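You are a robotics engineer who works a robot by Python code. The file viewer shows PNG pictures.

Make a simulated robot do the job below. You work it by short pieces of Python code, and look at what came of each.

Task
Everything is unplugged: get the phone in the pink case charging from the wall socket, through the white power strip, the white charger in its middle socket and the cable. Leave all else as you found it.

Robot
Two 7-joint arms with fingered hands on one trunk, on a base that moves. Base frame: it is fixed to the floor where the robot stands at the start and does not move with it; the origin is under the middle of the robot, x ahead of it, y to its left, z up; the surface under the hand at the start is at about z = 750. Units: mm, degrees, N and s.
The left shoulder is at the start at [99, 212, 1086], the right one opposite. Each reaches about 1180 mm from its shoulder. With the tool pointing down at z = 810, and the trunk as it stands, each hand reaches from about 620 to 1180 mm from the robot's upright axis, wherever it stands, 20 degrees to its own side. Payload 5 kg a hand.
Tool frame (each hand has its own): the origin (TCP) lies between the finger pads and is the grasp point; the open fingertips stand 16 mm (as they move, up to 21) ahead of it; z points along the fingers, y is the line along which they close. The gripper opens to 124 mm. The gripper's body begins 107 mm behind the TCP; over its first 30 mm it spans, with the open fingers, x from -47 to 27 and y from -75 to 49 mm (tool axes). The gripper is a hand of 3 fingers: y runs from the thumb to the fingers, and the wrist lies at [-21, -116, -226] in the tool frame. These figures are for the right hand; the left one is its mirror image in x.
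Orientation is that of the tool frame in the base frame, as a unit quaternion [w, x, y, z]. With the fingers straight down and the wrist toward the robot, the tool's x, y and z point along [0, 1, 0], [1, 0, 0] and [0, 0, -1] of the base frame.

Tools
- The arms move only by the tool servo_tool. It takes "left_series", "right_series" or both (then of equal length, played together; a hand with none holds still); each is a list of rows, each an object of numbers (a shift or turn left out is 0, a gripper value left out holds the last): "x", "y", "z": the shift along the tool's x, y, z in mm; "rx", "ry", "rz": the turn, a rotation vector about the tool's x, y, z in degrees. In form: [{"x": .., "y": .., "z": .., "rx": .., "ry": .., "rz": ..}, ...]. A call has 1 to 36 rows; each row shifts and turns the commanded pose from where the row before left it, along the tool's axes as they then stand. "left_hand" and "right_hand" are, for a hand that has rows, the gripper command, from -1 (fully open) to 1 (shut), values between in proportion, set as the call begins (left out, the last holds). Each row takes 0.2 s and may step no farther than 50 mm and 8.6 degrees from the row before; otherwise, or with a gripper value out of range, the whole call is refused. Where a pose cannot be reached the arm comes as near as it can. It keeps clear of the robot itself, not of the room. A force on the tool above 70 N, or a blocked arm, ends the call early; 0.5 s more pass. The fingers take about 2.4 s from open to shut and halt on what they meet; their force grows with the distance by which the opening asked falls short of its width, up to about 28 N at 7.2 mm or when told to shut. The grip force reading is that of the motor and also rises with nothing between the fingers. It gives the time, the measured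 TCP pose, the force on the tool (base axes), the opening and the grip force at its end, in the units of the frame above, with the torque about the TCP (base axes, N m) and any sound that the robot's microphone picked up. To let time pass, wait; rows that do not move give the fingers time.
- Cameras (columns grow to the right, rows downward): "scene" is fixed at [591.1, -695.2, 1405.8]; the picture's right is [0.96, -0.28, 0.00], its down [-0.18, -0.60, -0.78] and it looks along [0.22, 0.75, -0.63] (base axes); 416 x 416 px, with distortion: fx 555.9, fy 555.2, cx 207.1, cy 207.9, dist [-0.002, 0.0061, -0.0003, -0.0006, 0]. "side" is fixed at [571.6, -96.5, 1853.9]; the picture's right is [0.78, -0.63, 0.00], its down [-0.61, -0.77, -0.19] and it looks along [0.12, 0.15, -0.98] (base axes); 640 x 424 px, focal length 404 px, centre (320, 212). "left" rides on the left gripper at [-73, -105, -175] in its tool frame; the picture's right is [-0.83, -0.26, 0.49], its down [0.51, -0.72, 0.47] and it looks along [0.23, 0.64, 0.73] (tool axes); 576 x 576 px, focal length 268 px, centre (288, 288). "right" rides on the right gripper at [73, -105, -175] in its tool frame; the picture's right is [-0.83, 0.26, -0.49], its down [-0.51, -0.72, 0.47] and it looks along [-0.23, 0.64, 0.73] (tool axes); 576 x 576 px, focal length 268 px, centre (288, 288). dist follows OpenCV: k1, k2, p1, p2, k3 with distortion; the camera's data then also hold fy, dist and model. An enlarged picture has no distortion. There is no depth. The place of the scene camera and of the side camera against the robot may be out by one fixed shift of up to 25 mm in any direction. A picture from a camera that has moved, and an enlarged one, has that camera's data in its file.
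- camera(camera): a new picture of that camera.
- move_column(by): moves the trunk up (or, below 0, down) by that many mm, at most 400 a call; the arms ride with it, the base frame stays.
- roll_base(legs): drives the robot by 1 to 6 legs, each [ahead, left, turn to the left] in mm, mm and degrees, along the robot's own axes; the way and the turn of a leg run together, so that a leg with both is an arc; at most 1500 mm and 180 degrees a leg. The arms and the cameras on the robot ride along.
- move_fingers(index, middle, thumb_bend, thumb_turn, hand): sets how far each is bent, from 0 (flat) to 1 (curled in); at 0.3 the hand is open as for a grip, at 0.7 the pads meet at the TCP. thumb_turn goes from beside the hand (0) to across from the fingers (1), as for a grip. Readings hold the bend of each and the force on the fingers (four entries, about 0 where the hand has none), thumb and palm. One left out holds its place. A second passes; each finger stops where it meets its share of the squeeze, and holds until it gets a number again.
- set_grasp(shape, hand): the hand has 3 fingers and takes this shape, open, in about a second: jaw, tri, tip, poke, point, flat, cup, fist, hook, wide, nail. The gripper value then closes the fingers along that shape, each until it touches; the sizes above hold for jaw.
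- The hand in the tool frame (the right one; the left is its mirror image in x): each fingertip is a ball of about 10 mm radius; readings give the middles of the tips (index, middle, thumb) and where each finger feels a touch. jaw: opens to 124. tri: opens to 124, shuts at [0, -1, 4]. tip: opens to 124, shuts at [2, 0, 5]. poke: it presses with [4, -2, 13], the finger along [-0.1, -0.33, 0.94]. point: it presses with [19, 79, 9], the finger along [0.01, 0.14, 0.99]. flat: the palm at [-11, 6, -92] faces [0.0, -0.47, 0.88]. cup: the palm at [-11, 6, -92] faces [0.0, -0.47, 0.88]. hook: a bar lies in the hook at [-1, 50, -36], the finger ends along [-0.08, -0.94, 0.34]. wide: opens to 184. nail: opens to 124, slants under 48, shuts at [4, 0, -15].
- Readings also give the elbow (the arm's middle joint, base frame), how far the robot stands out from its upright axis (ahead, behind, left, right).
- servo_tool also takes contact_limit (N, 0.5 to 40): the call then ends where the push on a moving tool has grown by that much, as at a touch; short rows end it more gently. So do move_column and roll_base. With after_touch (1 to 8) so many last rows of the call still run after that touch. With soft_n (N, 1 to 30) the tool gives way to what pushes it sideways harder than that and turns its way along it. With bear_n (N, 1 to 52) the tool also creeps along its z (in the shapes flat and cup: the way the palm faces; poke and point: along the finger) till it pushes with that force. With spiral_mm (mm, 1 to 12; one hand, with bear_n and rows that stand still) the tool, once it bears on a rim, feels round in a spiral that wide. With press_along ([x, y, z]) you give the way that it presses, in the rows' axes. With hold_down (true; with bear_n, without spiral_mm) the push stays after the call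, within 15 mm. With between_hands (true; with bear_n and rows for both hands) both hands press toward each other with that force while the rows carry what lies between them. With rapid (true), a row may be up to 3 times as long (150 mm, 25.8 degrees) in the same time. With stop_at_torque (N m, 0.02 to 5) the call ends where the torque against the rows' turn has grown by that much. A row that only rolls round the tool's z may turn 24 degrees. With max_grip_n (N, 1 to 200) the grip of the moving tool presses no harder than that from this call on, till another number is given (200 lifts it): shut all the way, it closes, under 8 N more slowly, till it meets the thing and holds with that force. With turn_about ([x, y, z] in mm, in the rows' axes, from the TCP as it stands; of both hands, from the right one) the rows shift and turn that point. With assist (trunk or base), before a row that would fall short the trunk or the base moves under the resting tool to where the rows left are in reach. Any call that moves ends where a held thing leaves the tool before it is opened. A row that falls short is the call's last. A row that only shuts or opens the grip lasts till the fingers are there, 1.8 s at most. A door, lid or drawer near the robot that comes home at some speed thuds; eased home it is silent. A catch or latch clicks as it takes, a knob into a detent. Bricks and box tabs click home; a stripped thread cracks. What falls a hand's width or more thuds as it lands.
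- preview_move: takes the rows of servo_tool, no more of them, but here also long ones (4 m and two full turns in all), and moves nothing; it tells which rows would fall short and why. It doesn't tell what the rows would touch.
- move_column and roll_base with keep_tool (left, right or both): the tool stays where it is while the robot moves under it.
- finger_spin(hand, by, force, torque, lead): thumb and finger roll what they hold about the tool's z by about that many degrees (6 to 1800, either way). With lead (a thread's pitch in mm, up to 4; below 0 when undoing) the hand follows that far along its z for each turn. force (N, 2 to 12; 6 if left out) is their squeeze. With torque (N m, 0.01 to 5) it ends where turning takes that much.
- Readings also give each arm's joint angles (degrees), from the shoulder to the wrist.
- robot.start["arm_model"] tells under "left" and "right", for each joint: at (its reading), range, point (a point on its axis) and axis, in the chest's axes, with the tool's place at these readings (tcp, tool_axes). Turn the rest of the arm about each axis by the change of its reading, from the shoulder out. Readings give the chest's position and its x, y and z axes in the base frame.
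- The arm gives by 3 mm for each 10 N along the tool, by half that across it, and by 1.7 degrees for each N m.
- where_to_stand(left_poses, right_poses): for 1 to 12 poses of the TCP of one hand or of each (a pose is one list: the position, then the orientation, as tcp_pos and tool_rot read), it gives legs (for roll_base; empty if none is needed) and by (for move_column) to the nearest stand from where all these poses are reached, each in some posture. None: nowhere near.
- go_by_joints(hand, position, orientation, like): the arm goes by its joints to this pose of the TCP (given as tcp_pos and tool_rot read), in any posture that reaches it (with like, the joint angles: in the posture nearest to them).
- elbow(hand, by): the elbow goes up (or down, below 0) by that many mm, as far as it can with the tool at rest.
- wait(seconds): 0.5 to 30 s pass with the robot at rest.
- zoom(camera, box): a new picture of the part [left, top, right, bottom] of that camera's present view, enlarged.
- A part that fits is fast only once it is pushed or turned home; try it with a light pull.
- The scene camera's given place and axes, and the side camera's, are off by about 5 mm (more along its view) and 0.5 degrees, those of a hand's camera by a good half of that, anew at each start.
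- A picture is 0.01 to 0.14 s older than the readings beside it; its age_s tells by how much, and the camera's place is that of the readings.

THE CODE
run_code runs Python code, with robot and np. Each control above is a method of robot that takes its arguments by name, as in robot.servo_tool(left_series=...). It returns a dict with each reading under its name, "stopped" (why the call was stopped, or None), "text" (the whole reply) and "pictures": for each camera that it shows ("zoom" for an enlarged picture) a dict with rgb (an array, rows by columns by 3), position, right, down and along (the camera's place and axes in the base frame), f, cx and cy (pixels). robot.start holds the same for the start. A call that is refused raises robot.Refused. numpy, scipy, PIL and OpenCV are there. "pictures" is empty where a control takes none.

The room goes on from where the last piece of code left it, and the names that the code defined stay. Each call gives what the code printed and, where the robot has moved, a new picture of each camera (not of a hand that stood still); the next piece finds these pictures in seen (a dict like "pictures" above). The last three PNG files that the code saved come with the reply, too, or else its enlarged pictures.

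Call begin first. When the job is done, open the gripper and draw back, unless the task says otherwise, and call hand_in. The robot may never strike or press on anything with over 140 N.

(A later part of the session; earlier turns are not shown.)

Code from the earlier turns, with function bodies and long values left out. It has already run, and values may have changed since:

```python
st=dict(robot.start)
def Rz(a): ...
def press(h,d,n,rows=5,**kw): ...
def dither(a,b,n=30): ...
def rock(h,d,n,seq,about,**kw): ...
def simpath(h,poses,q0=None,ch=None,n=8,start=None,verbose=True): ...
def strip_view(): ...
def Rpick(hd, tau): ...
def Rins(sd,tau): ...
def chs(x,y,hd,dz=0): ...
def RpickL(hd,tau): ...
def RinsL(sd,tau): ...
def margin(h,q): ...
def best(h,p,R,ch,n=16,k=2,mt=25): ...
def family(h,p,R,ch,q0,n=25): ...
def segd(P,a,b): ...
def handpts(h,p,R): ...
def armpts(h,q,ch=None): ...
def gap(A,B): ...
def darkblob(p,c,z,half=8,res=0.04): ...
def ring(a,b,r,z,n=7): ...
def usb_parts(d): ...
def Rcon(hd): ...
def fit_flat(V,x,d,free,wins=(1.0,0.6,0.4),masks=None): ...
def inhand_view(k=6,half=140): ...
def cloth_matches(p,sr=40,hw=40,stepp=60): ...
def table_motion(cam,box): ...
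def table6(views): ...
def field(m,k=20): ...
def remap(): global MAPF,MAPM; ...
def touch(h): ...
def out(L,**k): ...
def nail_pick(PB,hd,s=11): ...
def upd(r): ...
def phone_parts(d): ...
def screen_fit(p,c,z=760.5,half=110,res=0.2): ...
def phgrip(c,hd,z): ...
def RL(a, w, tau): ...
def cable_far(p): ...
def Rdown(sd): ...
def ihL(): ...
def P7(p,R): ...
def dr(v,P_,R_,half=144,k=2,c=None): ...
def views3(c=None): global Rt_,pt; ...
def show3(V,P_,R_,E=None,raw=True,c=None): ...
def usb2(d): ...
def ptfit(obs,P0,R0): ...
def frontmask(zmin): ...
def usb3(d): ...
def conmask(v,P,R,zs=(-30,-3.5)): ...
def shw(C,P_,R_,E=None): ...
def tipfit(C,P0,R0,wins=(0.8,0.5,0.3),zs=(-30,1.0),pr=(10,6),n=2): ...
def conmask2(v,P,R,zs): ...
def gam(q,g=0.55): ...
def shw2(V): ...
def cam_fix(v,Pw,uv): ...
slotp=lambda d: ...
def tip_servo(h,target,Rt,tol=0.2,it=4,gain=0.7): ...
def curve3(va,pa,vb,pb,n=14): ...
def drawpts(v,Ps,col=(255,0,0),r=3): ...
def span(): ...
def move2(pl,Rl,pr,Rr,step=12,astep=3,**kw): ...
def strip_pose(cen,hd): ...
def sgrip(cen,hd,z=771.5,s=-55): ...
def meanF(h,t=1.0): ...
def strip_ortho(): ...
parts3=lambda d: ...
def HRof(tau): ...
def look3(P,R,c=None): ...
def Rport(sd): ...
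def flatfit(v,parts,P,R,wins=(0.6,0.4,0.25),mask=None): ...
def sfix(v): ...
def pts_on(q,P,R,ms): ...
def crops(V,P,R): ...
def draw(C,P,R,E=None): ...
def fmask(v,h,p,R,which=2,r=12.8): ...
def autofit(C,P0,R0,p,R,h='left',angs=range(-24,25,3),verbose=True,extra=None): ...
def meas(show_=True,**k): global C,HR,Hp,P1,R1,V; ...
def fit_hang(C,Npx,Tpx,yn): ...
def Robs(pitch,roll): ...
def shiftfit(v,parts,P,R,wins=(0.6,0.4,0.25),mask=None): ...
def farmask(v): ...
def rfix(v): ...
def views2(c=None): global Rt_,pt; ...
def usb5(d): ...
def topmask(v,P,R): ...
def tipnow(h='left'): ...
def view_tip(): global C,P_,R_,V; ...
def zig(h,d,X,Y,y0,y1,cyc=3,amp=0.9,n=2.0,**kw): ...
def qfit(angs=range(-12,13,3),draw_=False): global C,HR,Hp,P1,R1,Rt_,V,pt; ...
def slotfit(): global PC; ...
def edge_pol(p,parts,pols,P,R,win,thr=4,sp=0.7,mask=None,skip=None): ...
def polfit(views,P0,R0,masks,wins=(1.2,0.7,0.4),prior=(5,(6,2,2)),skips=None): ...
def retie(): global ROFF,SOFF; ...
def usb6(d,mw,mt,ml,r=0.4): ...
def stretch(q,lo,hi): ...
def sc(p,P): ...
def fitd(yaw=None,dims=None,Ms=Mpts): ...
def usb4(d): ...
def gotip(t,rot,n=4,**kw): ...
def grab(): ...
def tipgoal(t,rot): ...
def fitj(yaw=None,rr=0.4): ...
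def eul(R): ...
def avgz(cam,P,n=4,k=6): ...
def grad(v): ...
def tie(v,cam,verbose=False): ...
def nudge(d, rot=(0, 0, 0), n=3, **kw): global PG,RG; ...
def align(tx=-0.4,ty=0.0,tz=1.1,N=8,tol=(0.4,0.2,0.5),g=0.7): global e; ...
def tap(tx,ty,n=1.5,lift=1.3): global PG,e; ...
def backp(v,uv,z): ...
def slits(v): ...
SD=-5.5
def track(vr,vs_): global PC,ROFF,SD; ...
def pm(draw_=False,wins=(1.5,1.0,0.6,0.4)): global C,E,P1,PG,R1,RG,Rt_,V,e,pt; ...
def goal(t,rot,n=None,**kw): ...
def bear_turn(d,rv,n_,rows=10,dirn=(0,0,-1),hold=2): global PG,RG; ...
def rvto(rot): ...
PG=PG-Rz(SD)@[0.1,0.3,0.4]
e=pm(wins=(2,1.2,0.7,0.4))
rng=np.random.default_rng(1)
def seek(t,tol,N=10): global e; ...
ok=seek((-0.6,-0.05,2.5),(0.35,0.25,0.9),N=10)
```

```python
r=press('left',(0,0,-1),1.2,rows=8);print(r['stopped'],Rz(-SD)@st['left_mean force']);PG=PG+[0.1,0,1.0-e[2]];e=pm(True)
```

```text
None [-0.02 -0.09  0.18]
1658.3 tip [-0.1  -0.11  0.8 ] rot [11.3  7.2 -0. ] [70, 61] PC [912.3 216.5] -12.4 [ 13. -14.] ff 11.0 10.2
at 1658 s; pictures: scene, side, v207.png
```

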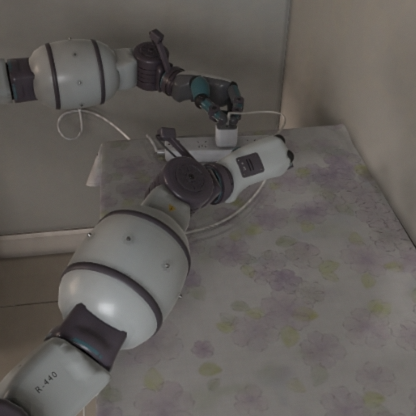

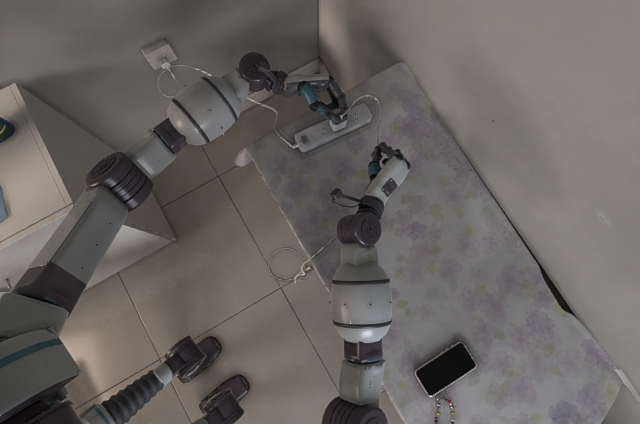

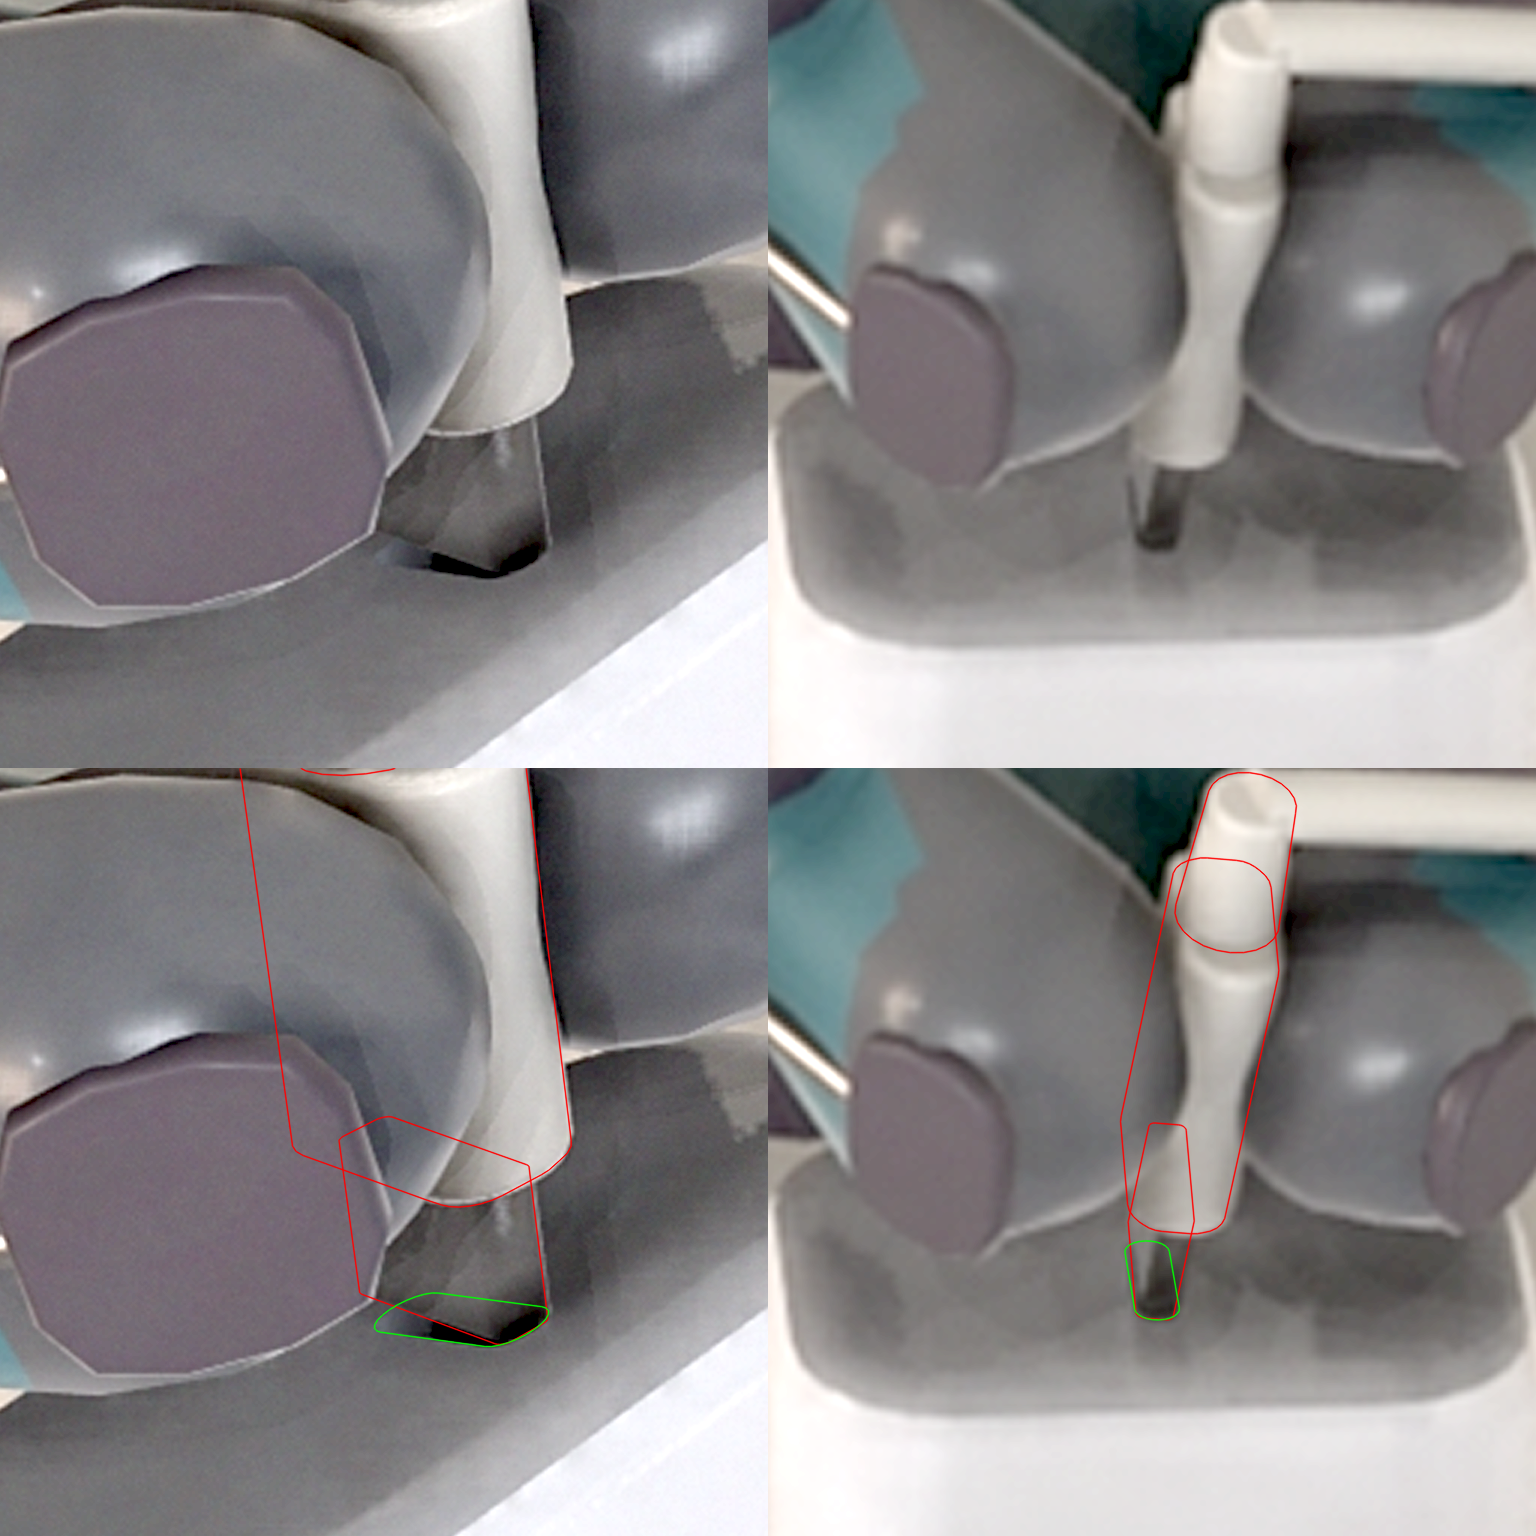

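```python
bear_turn((0.1,0,0),(0,0,0),1.8,rows=2,dirn=(0,0.1,-0.99),hold=5);PG=PG+[0,0,-0.4];e=pm(True)
```

```text
F [0.34 0.05 1.47] None
  tie [-0.5 -0.6] 0.7
1659.9 tip [-0.14 -0.02  0.3 ] rot [12.6  7.4 -0. ] [64, 61] PC [912.3 216.9] -12.4 [ 13. -15.] ff 10.8 10.1
at 1660 s; pictures: scene, side, v208.png
```

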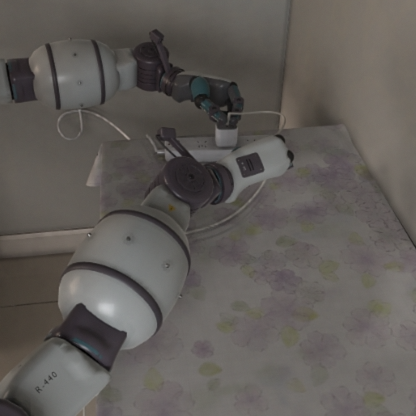

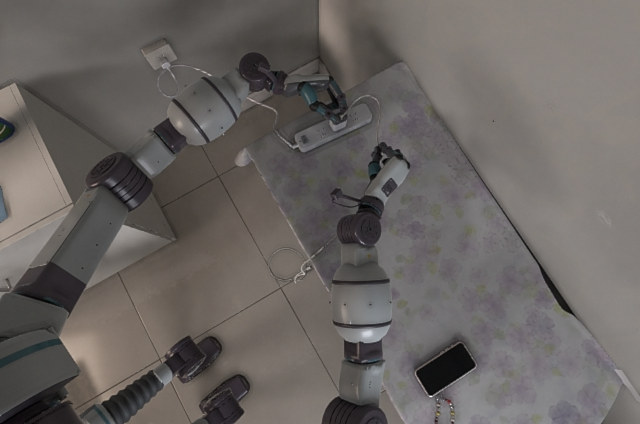

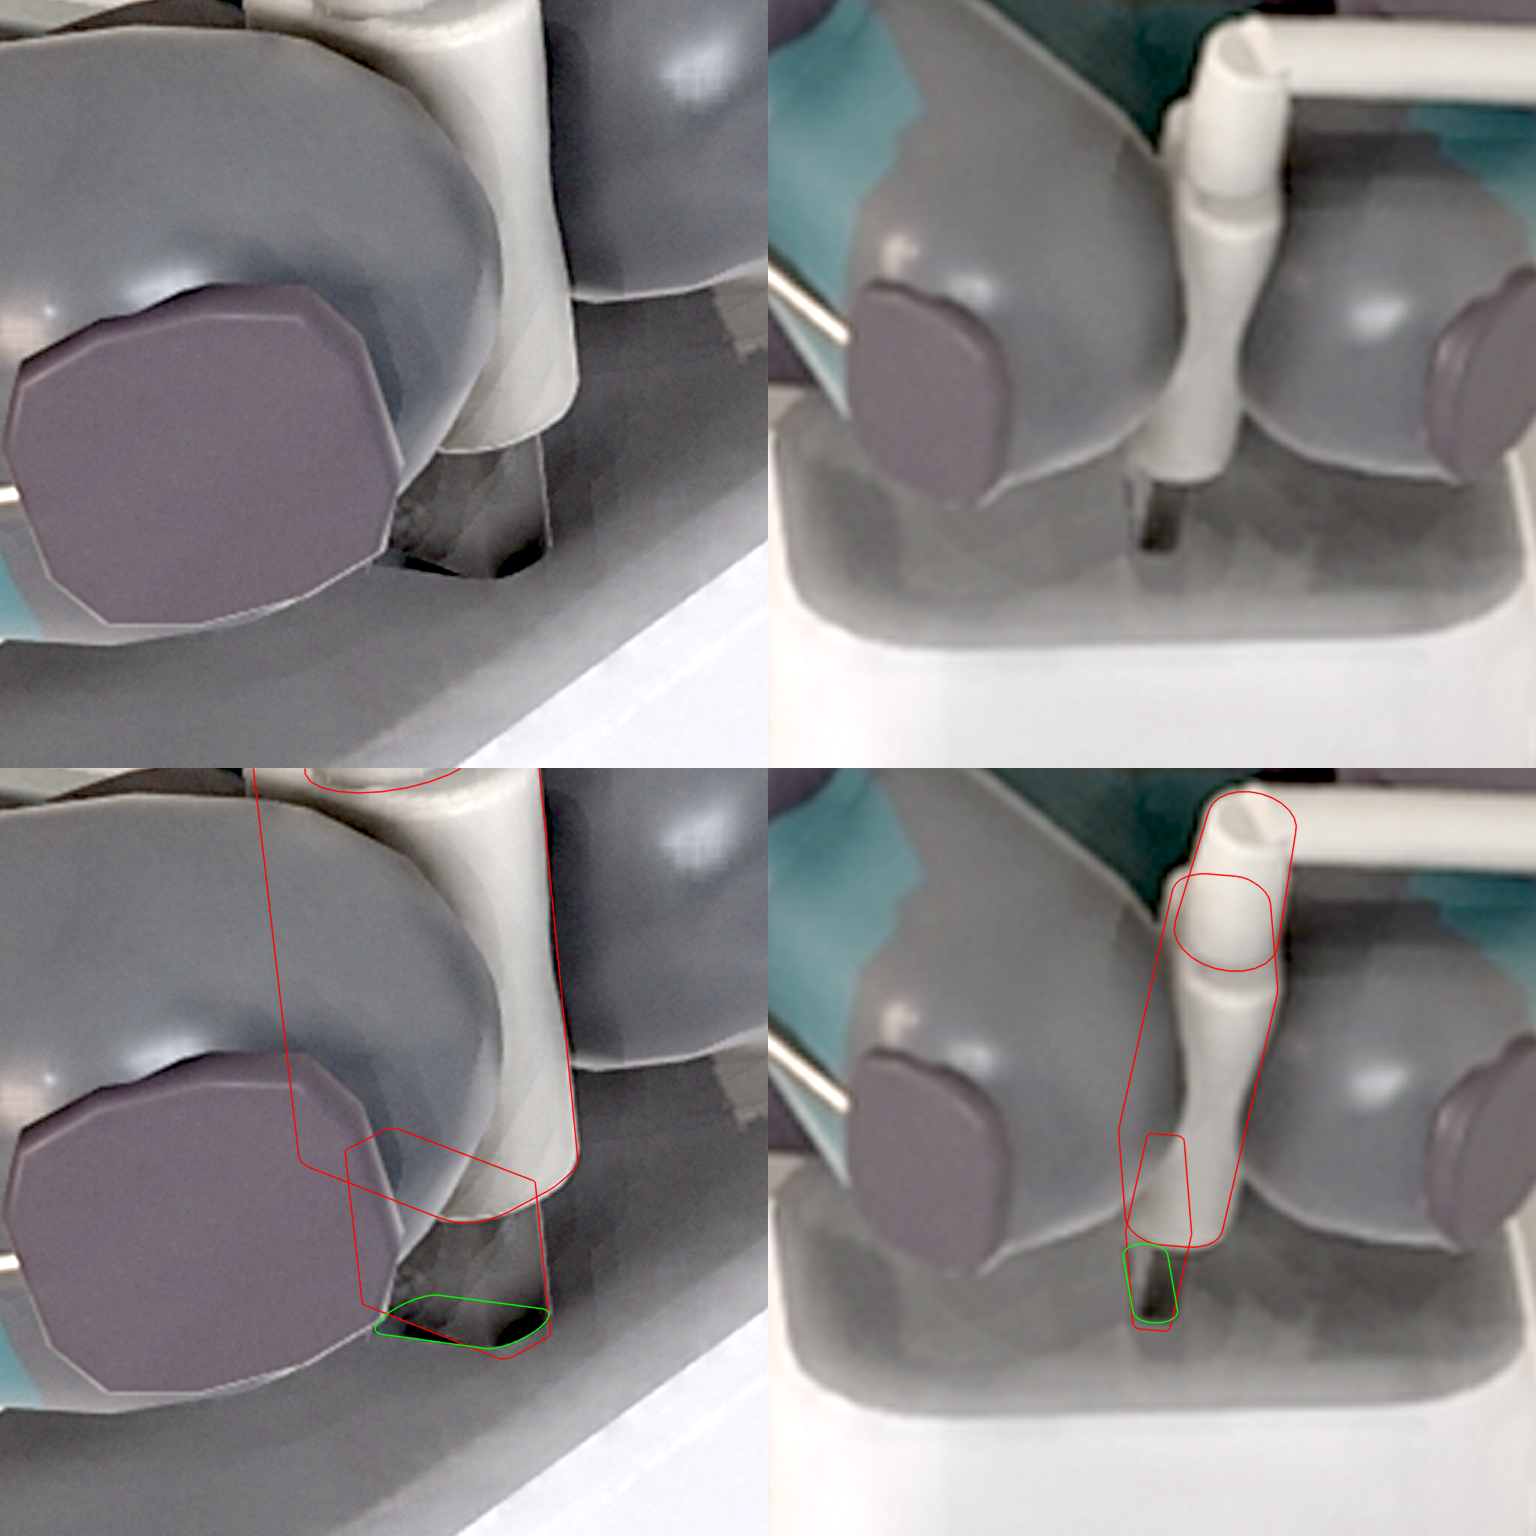

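```python
bear_turn((0.1,-0.2,-0.2),rvto((9,0,0)),2.5,rows=6,hold=2);PG=PG+Rz(SD)@[-0.1,0.2,-0.3];e=pm()
bear_turn((0,-0.3,-0.3),rvto((2,0,0)),3,rows=6,hold=3);PG=PG+Rz(SD)@[0,0.3,-0.3];e=pm(True,wins=(2,1.2,0.7,0.4))
```

```text
F [0.09 0.04 1.78] None
  tie [ 1.3 -0.6] 0.61
1661.7 tip [ 0.17  0.85 -0.15] rot [10.  -0.5  0.1] [63, 60] PC [912.4 216.7] -12.6 [ 14. -15.] ff 10.7 10.0
  F [0.73 0.17 2.35] None
  tie [1.2 0.1] 0.56
1663.7 tip [ 0.41  1.45 -0.75] rot [ 4.6 -1.1  0.2] [68, 59] PC [912.  216.7] -12.8 [ 15. -15.] ff 10.7 9.8
at 1664 s; pictures: scene, left, side, v209.png, v210.png
```

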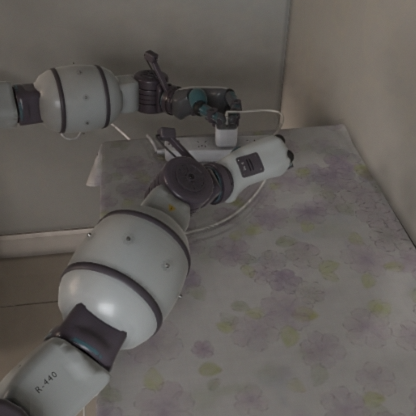

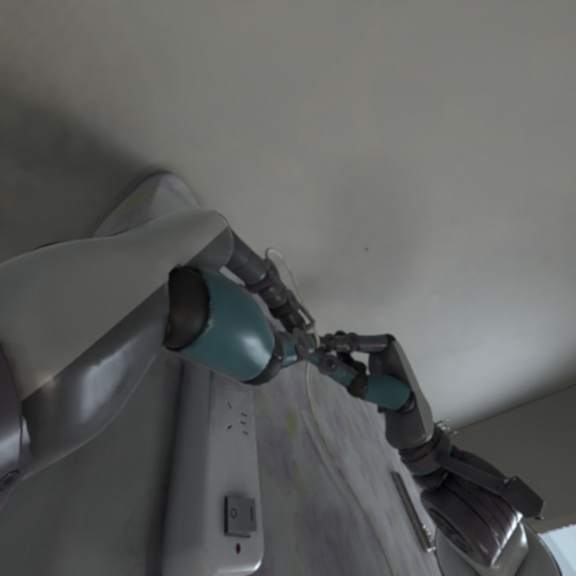

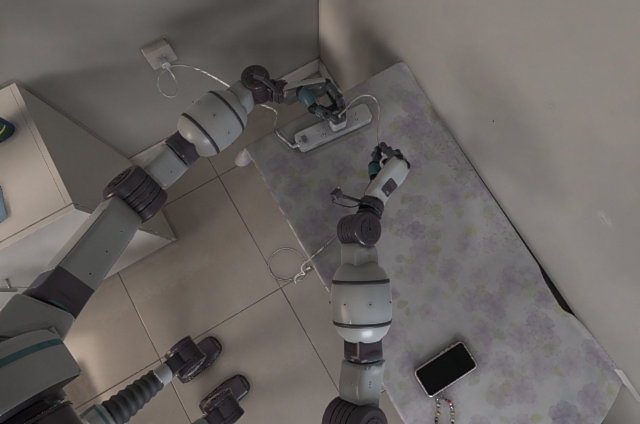

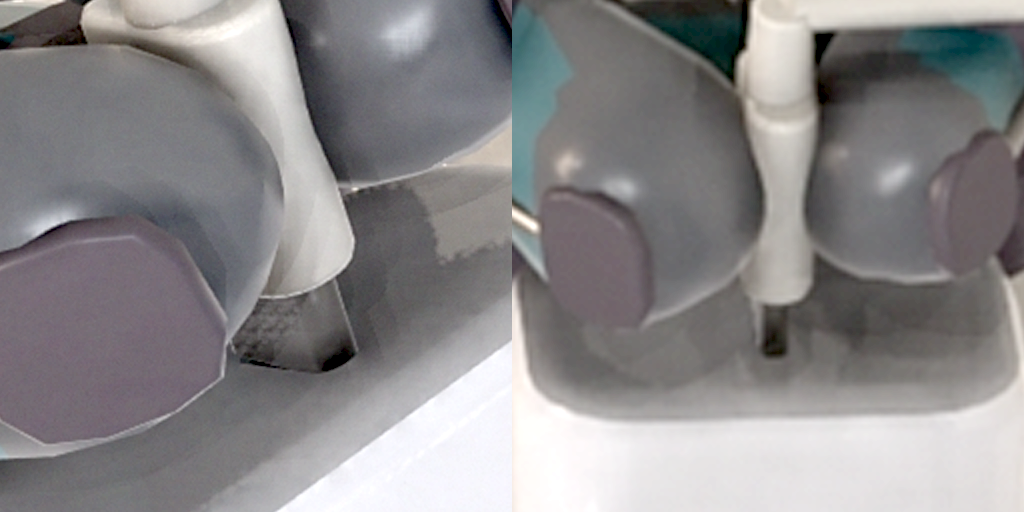

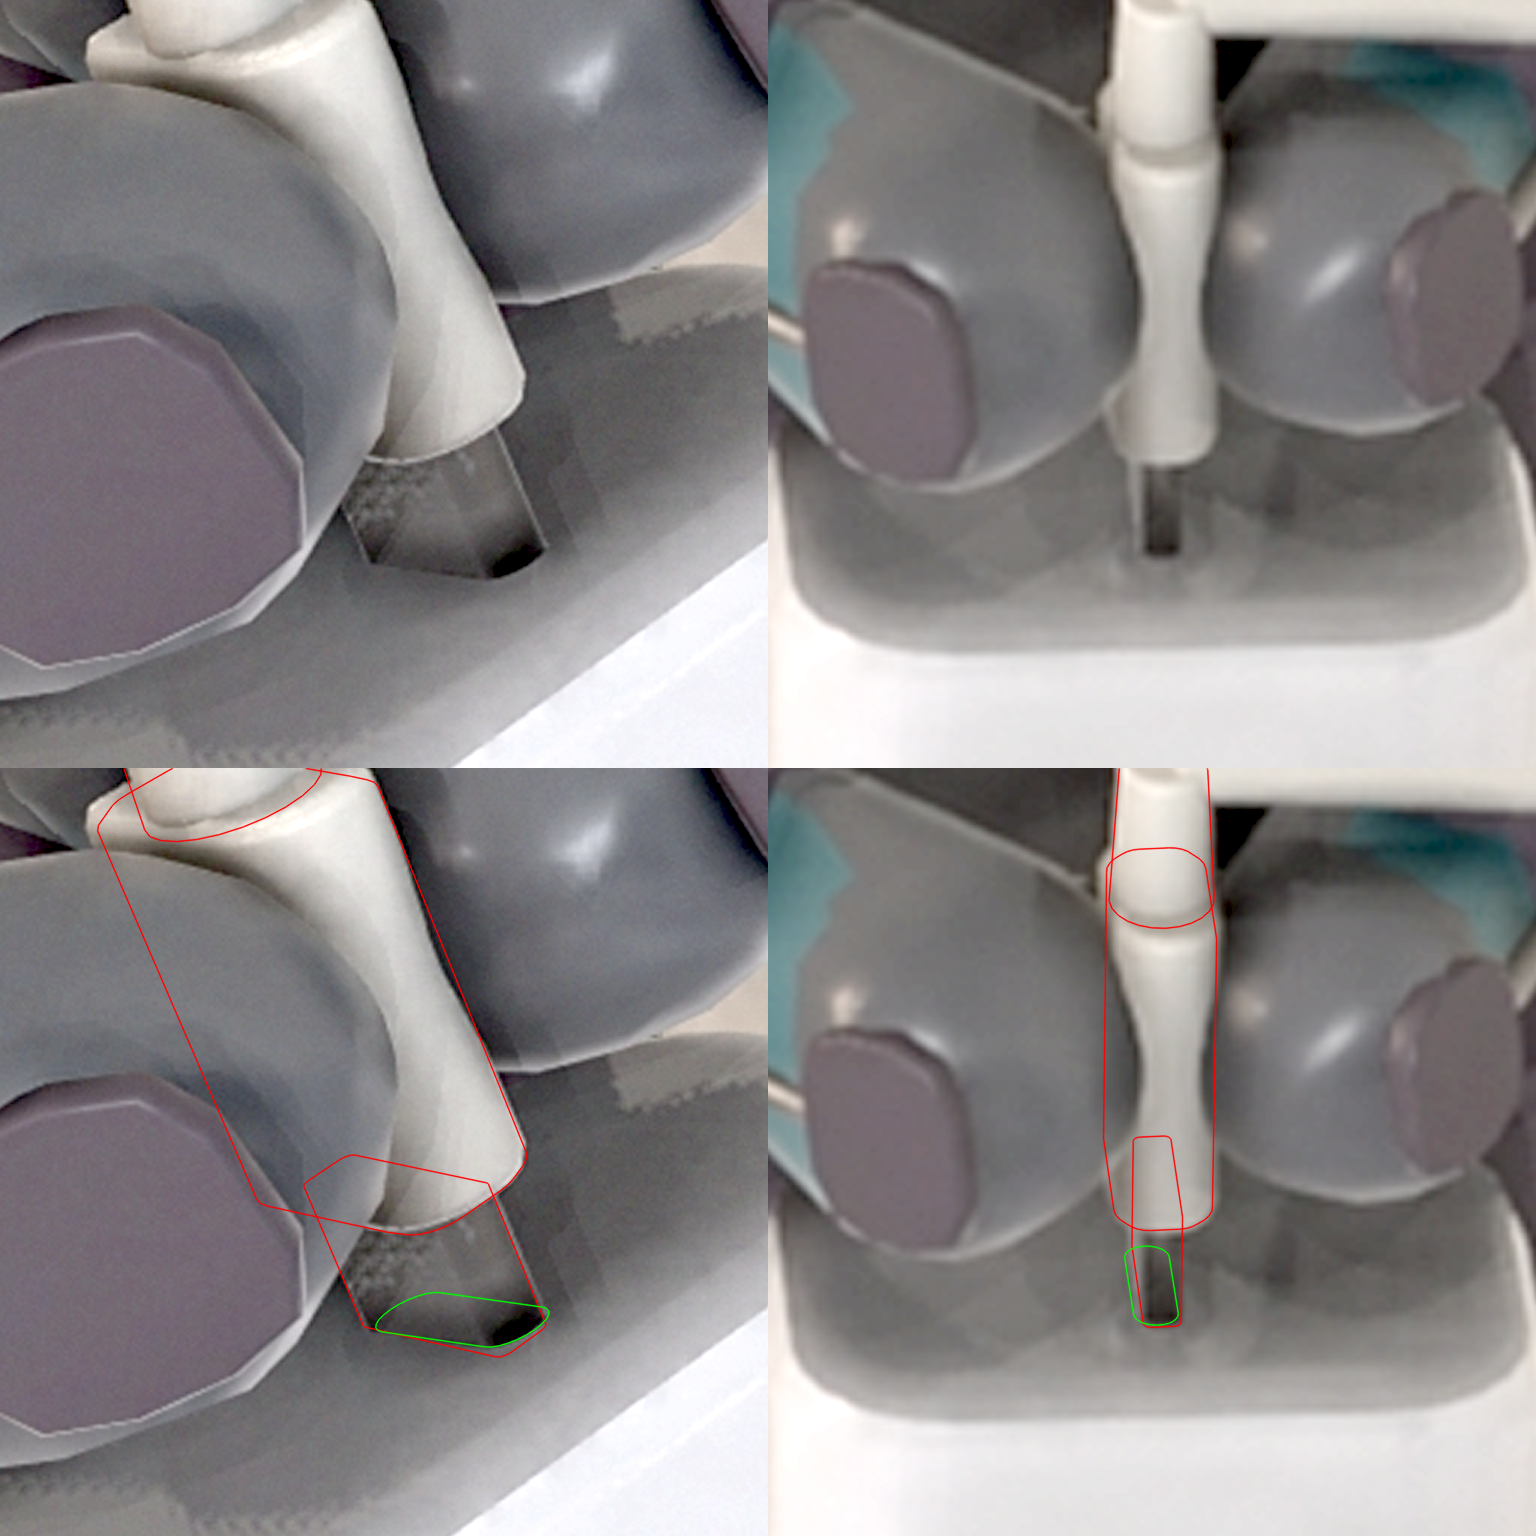

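```python
bear_turn((0.25,0,0),rvto((1.5,-0.3,0)),5,rows=4,hold=4);PG=PG+Rz(SD)@[-0.25,0,-1.2];e=pm(True,wins=(2.5,1.5,0.8,0.4));print(touch('left'),st['left_finger forces'])
```

```text
F [0.1  0.19 3.86] None
  tie [-1.5  0.5] 0.51
1665.5 tip [ 0.23  0.95 -1.06] rot [ 0.5  0.5 -0.1] [70, 62] PC [912.1 217.2] -12.7 [ 14. -15.] ff 10.4 9.8
['left_touch: [[-10.9, 7.2, 4.2], -, [-11.3, 0.4, 3.2]]'] [10.4, 0.0, 0.1, 0.0, 9.8, 0.0]
at 1666 s; pictures: scene, left, side, v211.png
```

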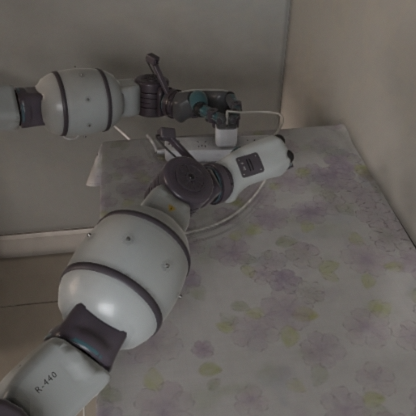

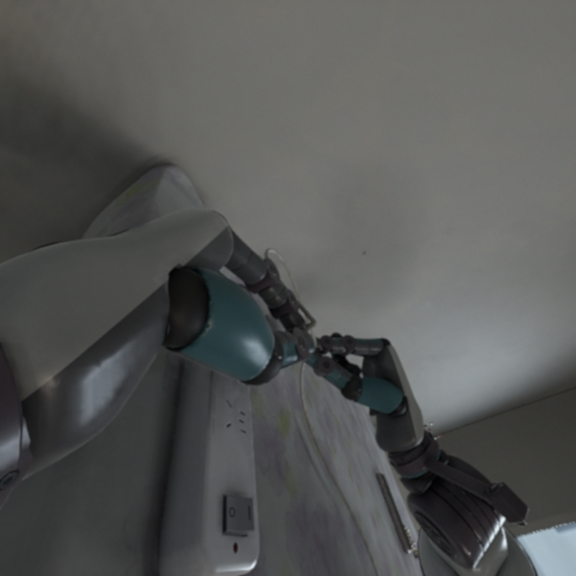

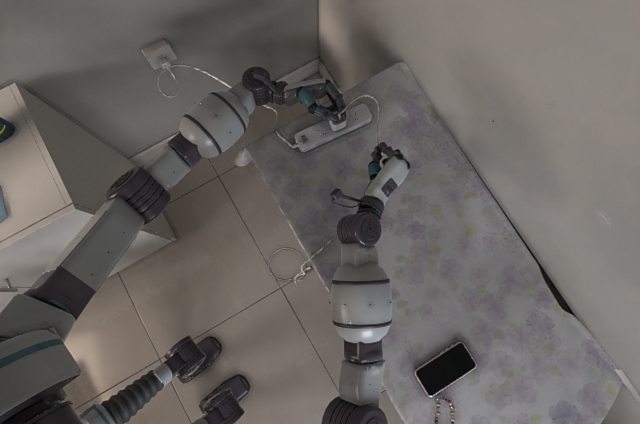

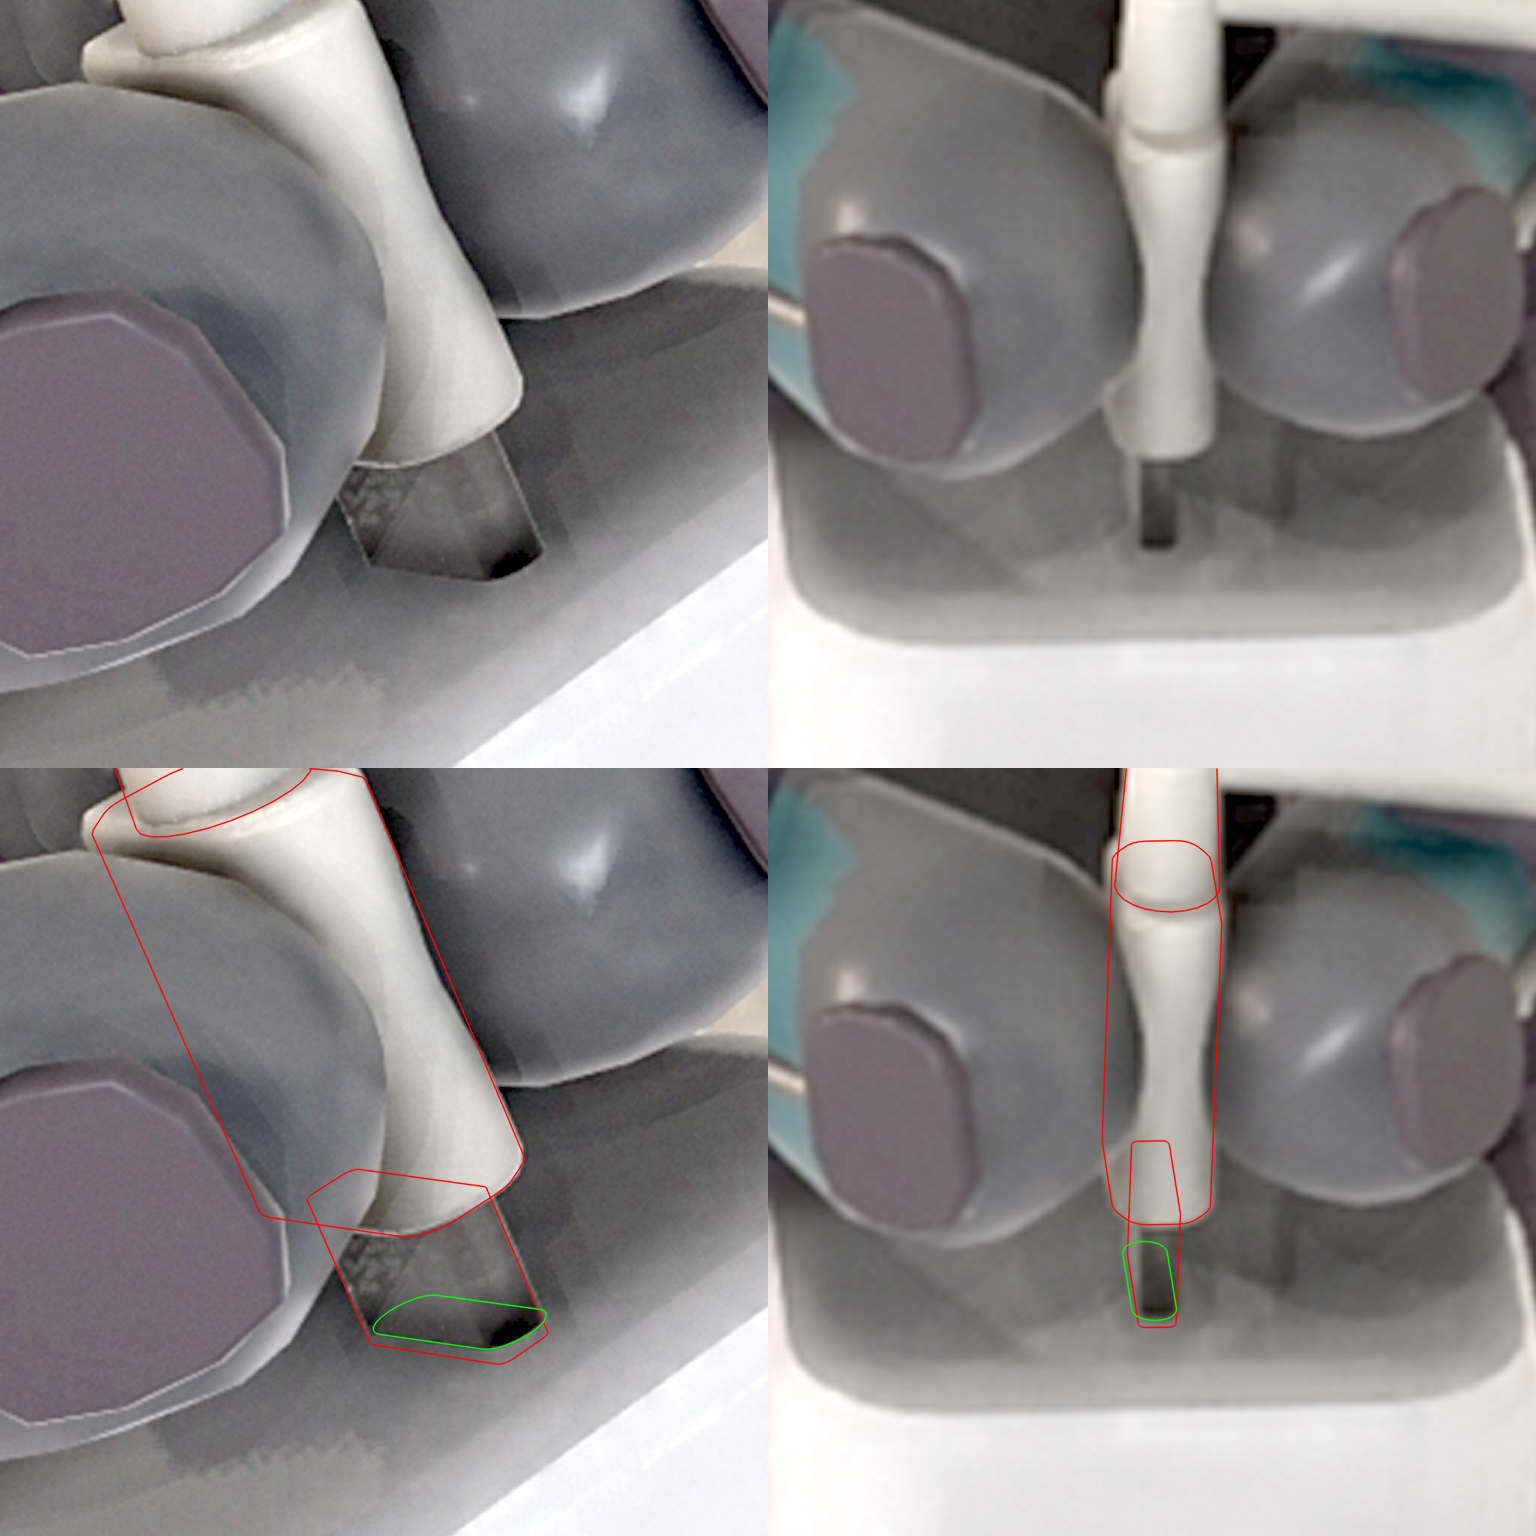

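```python
bear_turn((0,0,0),(0,0,0),8,rows=2,hold=6);PG=PG+Rz(SD)@[0,0,-1.0];e=pm(True,wins=(2.5,1.5,0.8,0.4));print(touch('left'),st['left_finger forces'],st['left_fingertips'])
```

```text
F [ 0.82 -0.02  6.41] None
  tie [-14.5  10.7] 0.59
1667.4 tip [ 0.04  0.32 -1.09] rot [ 0.9  1.2 -0.1] [72, 61] PC [912.  217.2] -12.7 [-1. -4.] ff 10.4 9.3
['left_touch: [[-11.0, 6.8, 4.0], -, [-12.0, 0.3, 3.4]]'] [10.4, 0.0, 0.0, 0.0, 9.3, 0.1] [[-10.6, 14.1, 4.7], [13.5, -13.9, -59.2], [-11.6, -6.5, 1.4]]
at 1667 s; pictures: scene, side, v212.png
```

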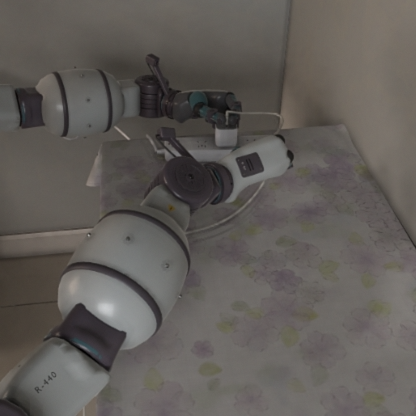

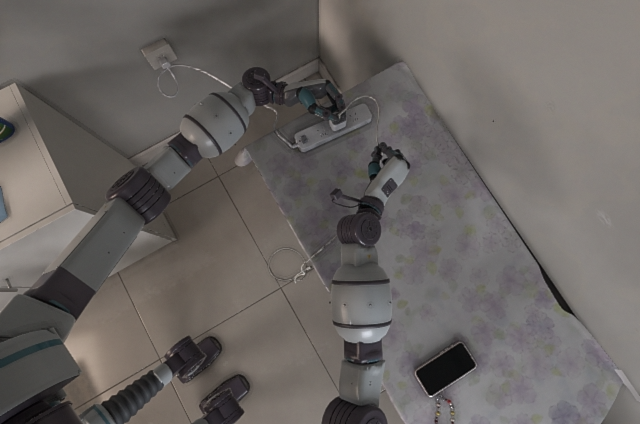

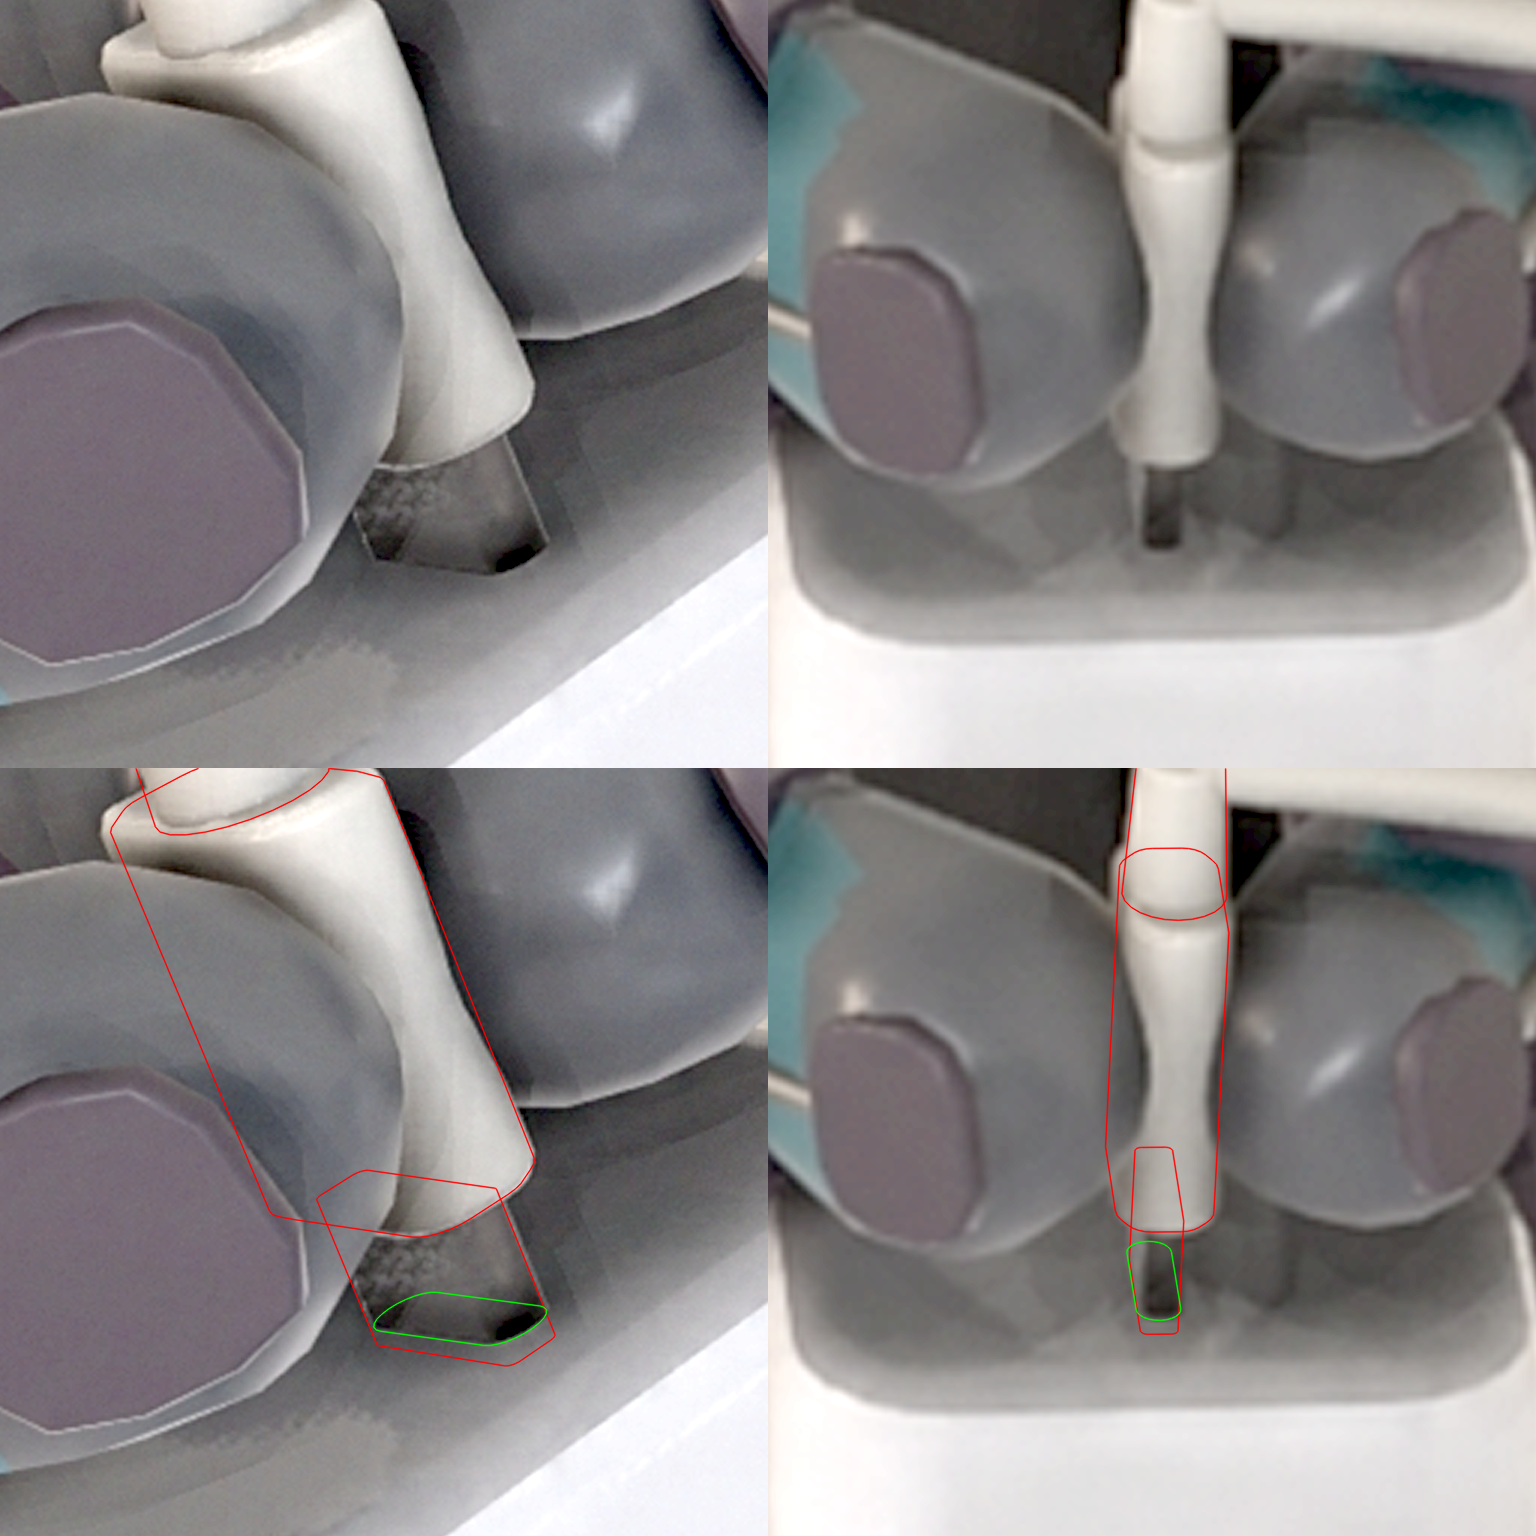

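```python
bear_turn((0.2,0,0),(0,-0.7,0),12,rows=2,hold=5);PG=PG+Rz(SD)@[-0.2,0,-1.0];e=pm(True,wins=(2.5,1.5,0.8,0.4));print(touch('left'),st['left_finger forces'],st['left_fingertips'])
```

```text
F [0.18 2.   8.17] None
  tie [-0.5 -0.9] 0.32
1669.0 tip [ 0.43 -3.92 -2.19] rot [ 0.9  3.4 -0.1] [29, 30] PC [912.9 221.5] -12.7 [-1. -5.] ff 11.1 9.6
['left_touch: [[-11.0, 7.7, 2.7], -, [-10.9, 0.1, -1.0]]'] [11.1, 0.0, 0.1, 0.0, 9.6, 0.0] [[-10.9, 12.5, 4.1], [13.5, -13.9, -59.2], [-13.1, -2.9, 0.5]]
at 1669 s; pictures: scene, left, side, v213.png
```

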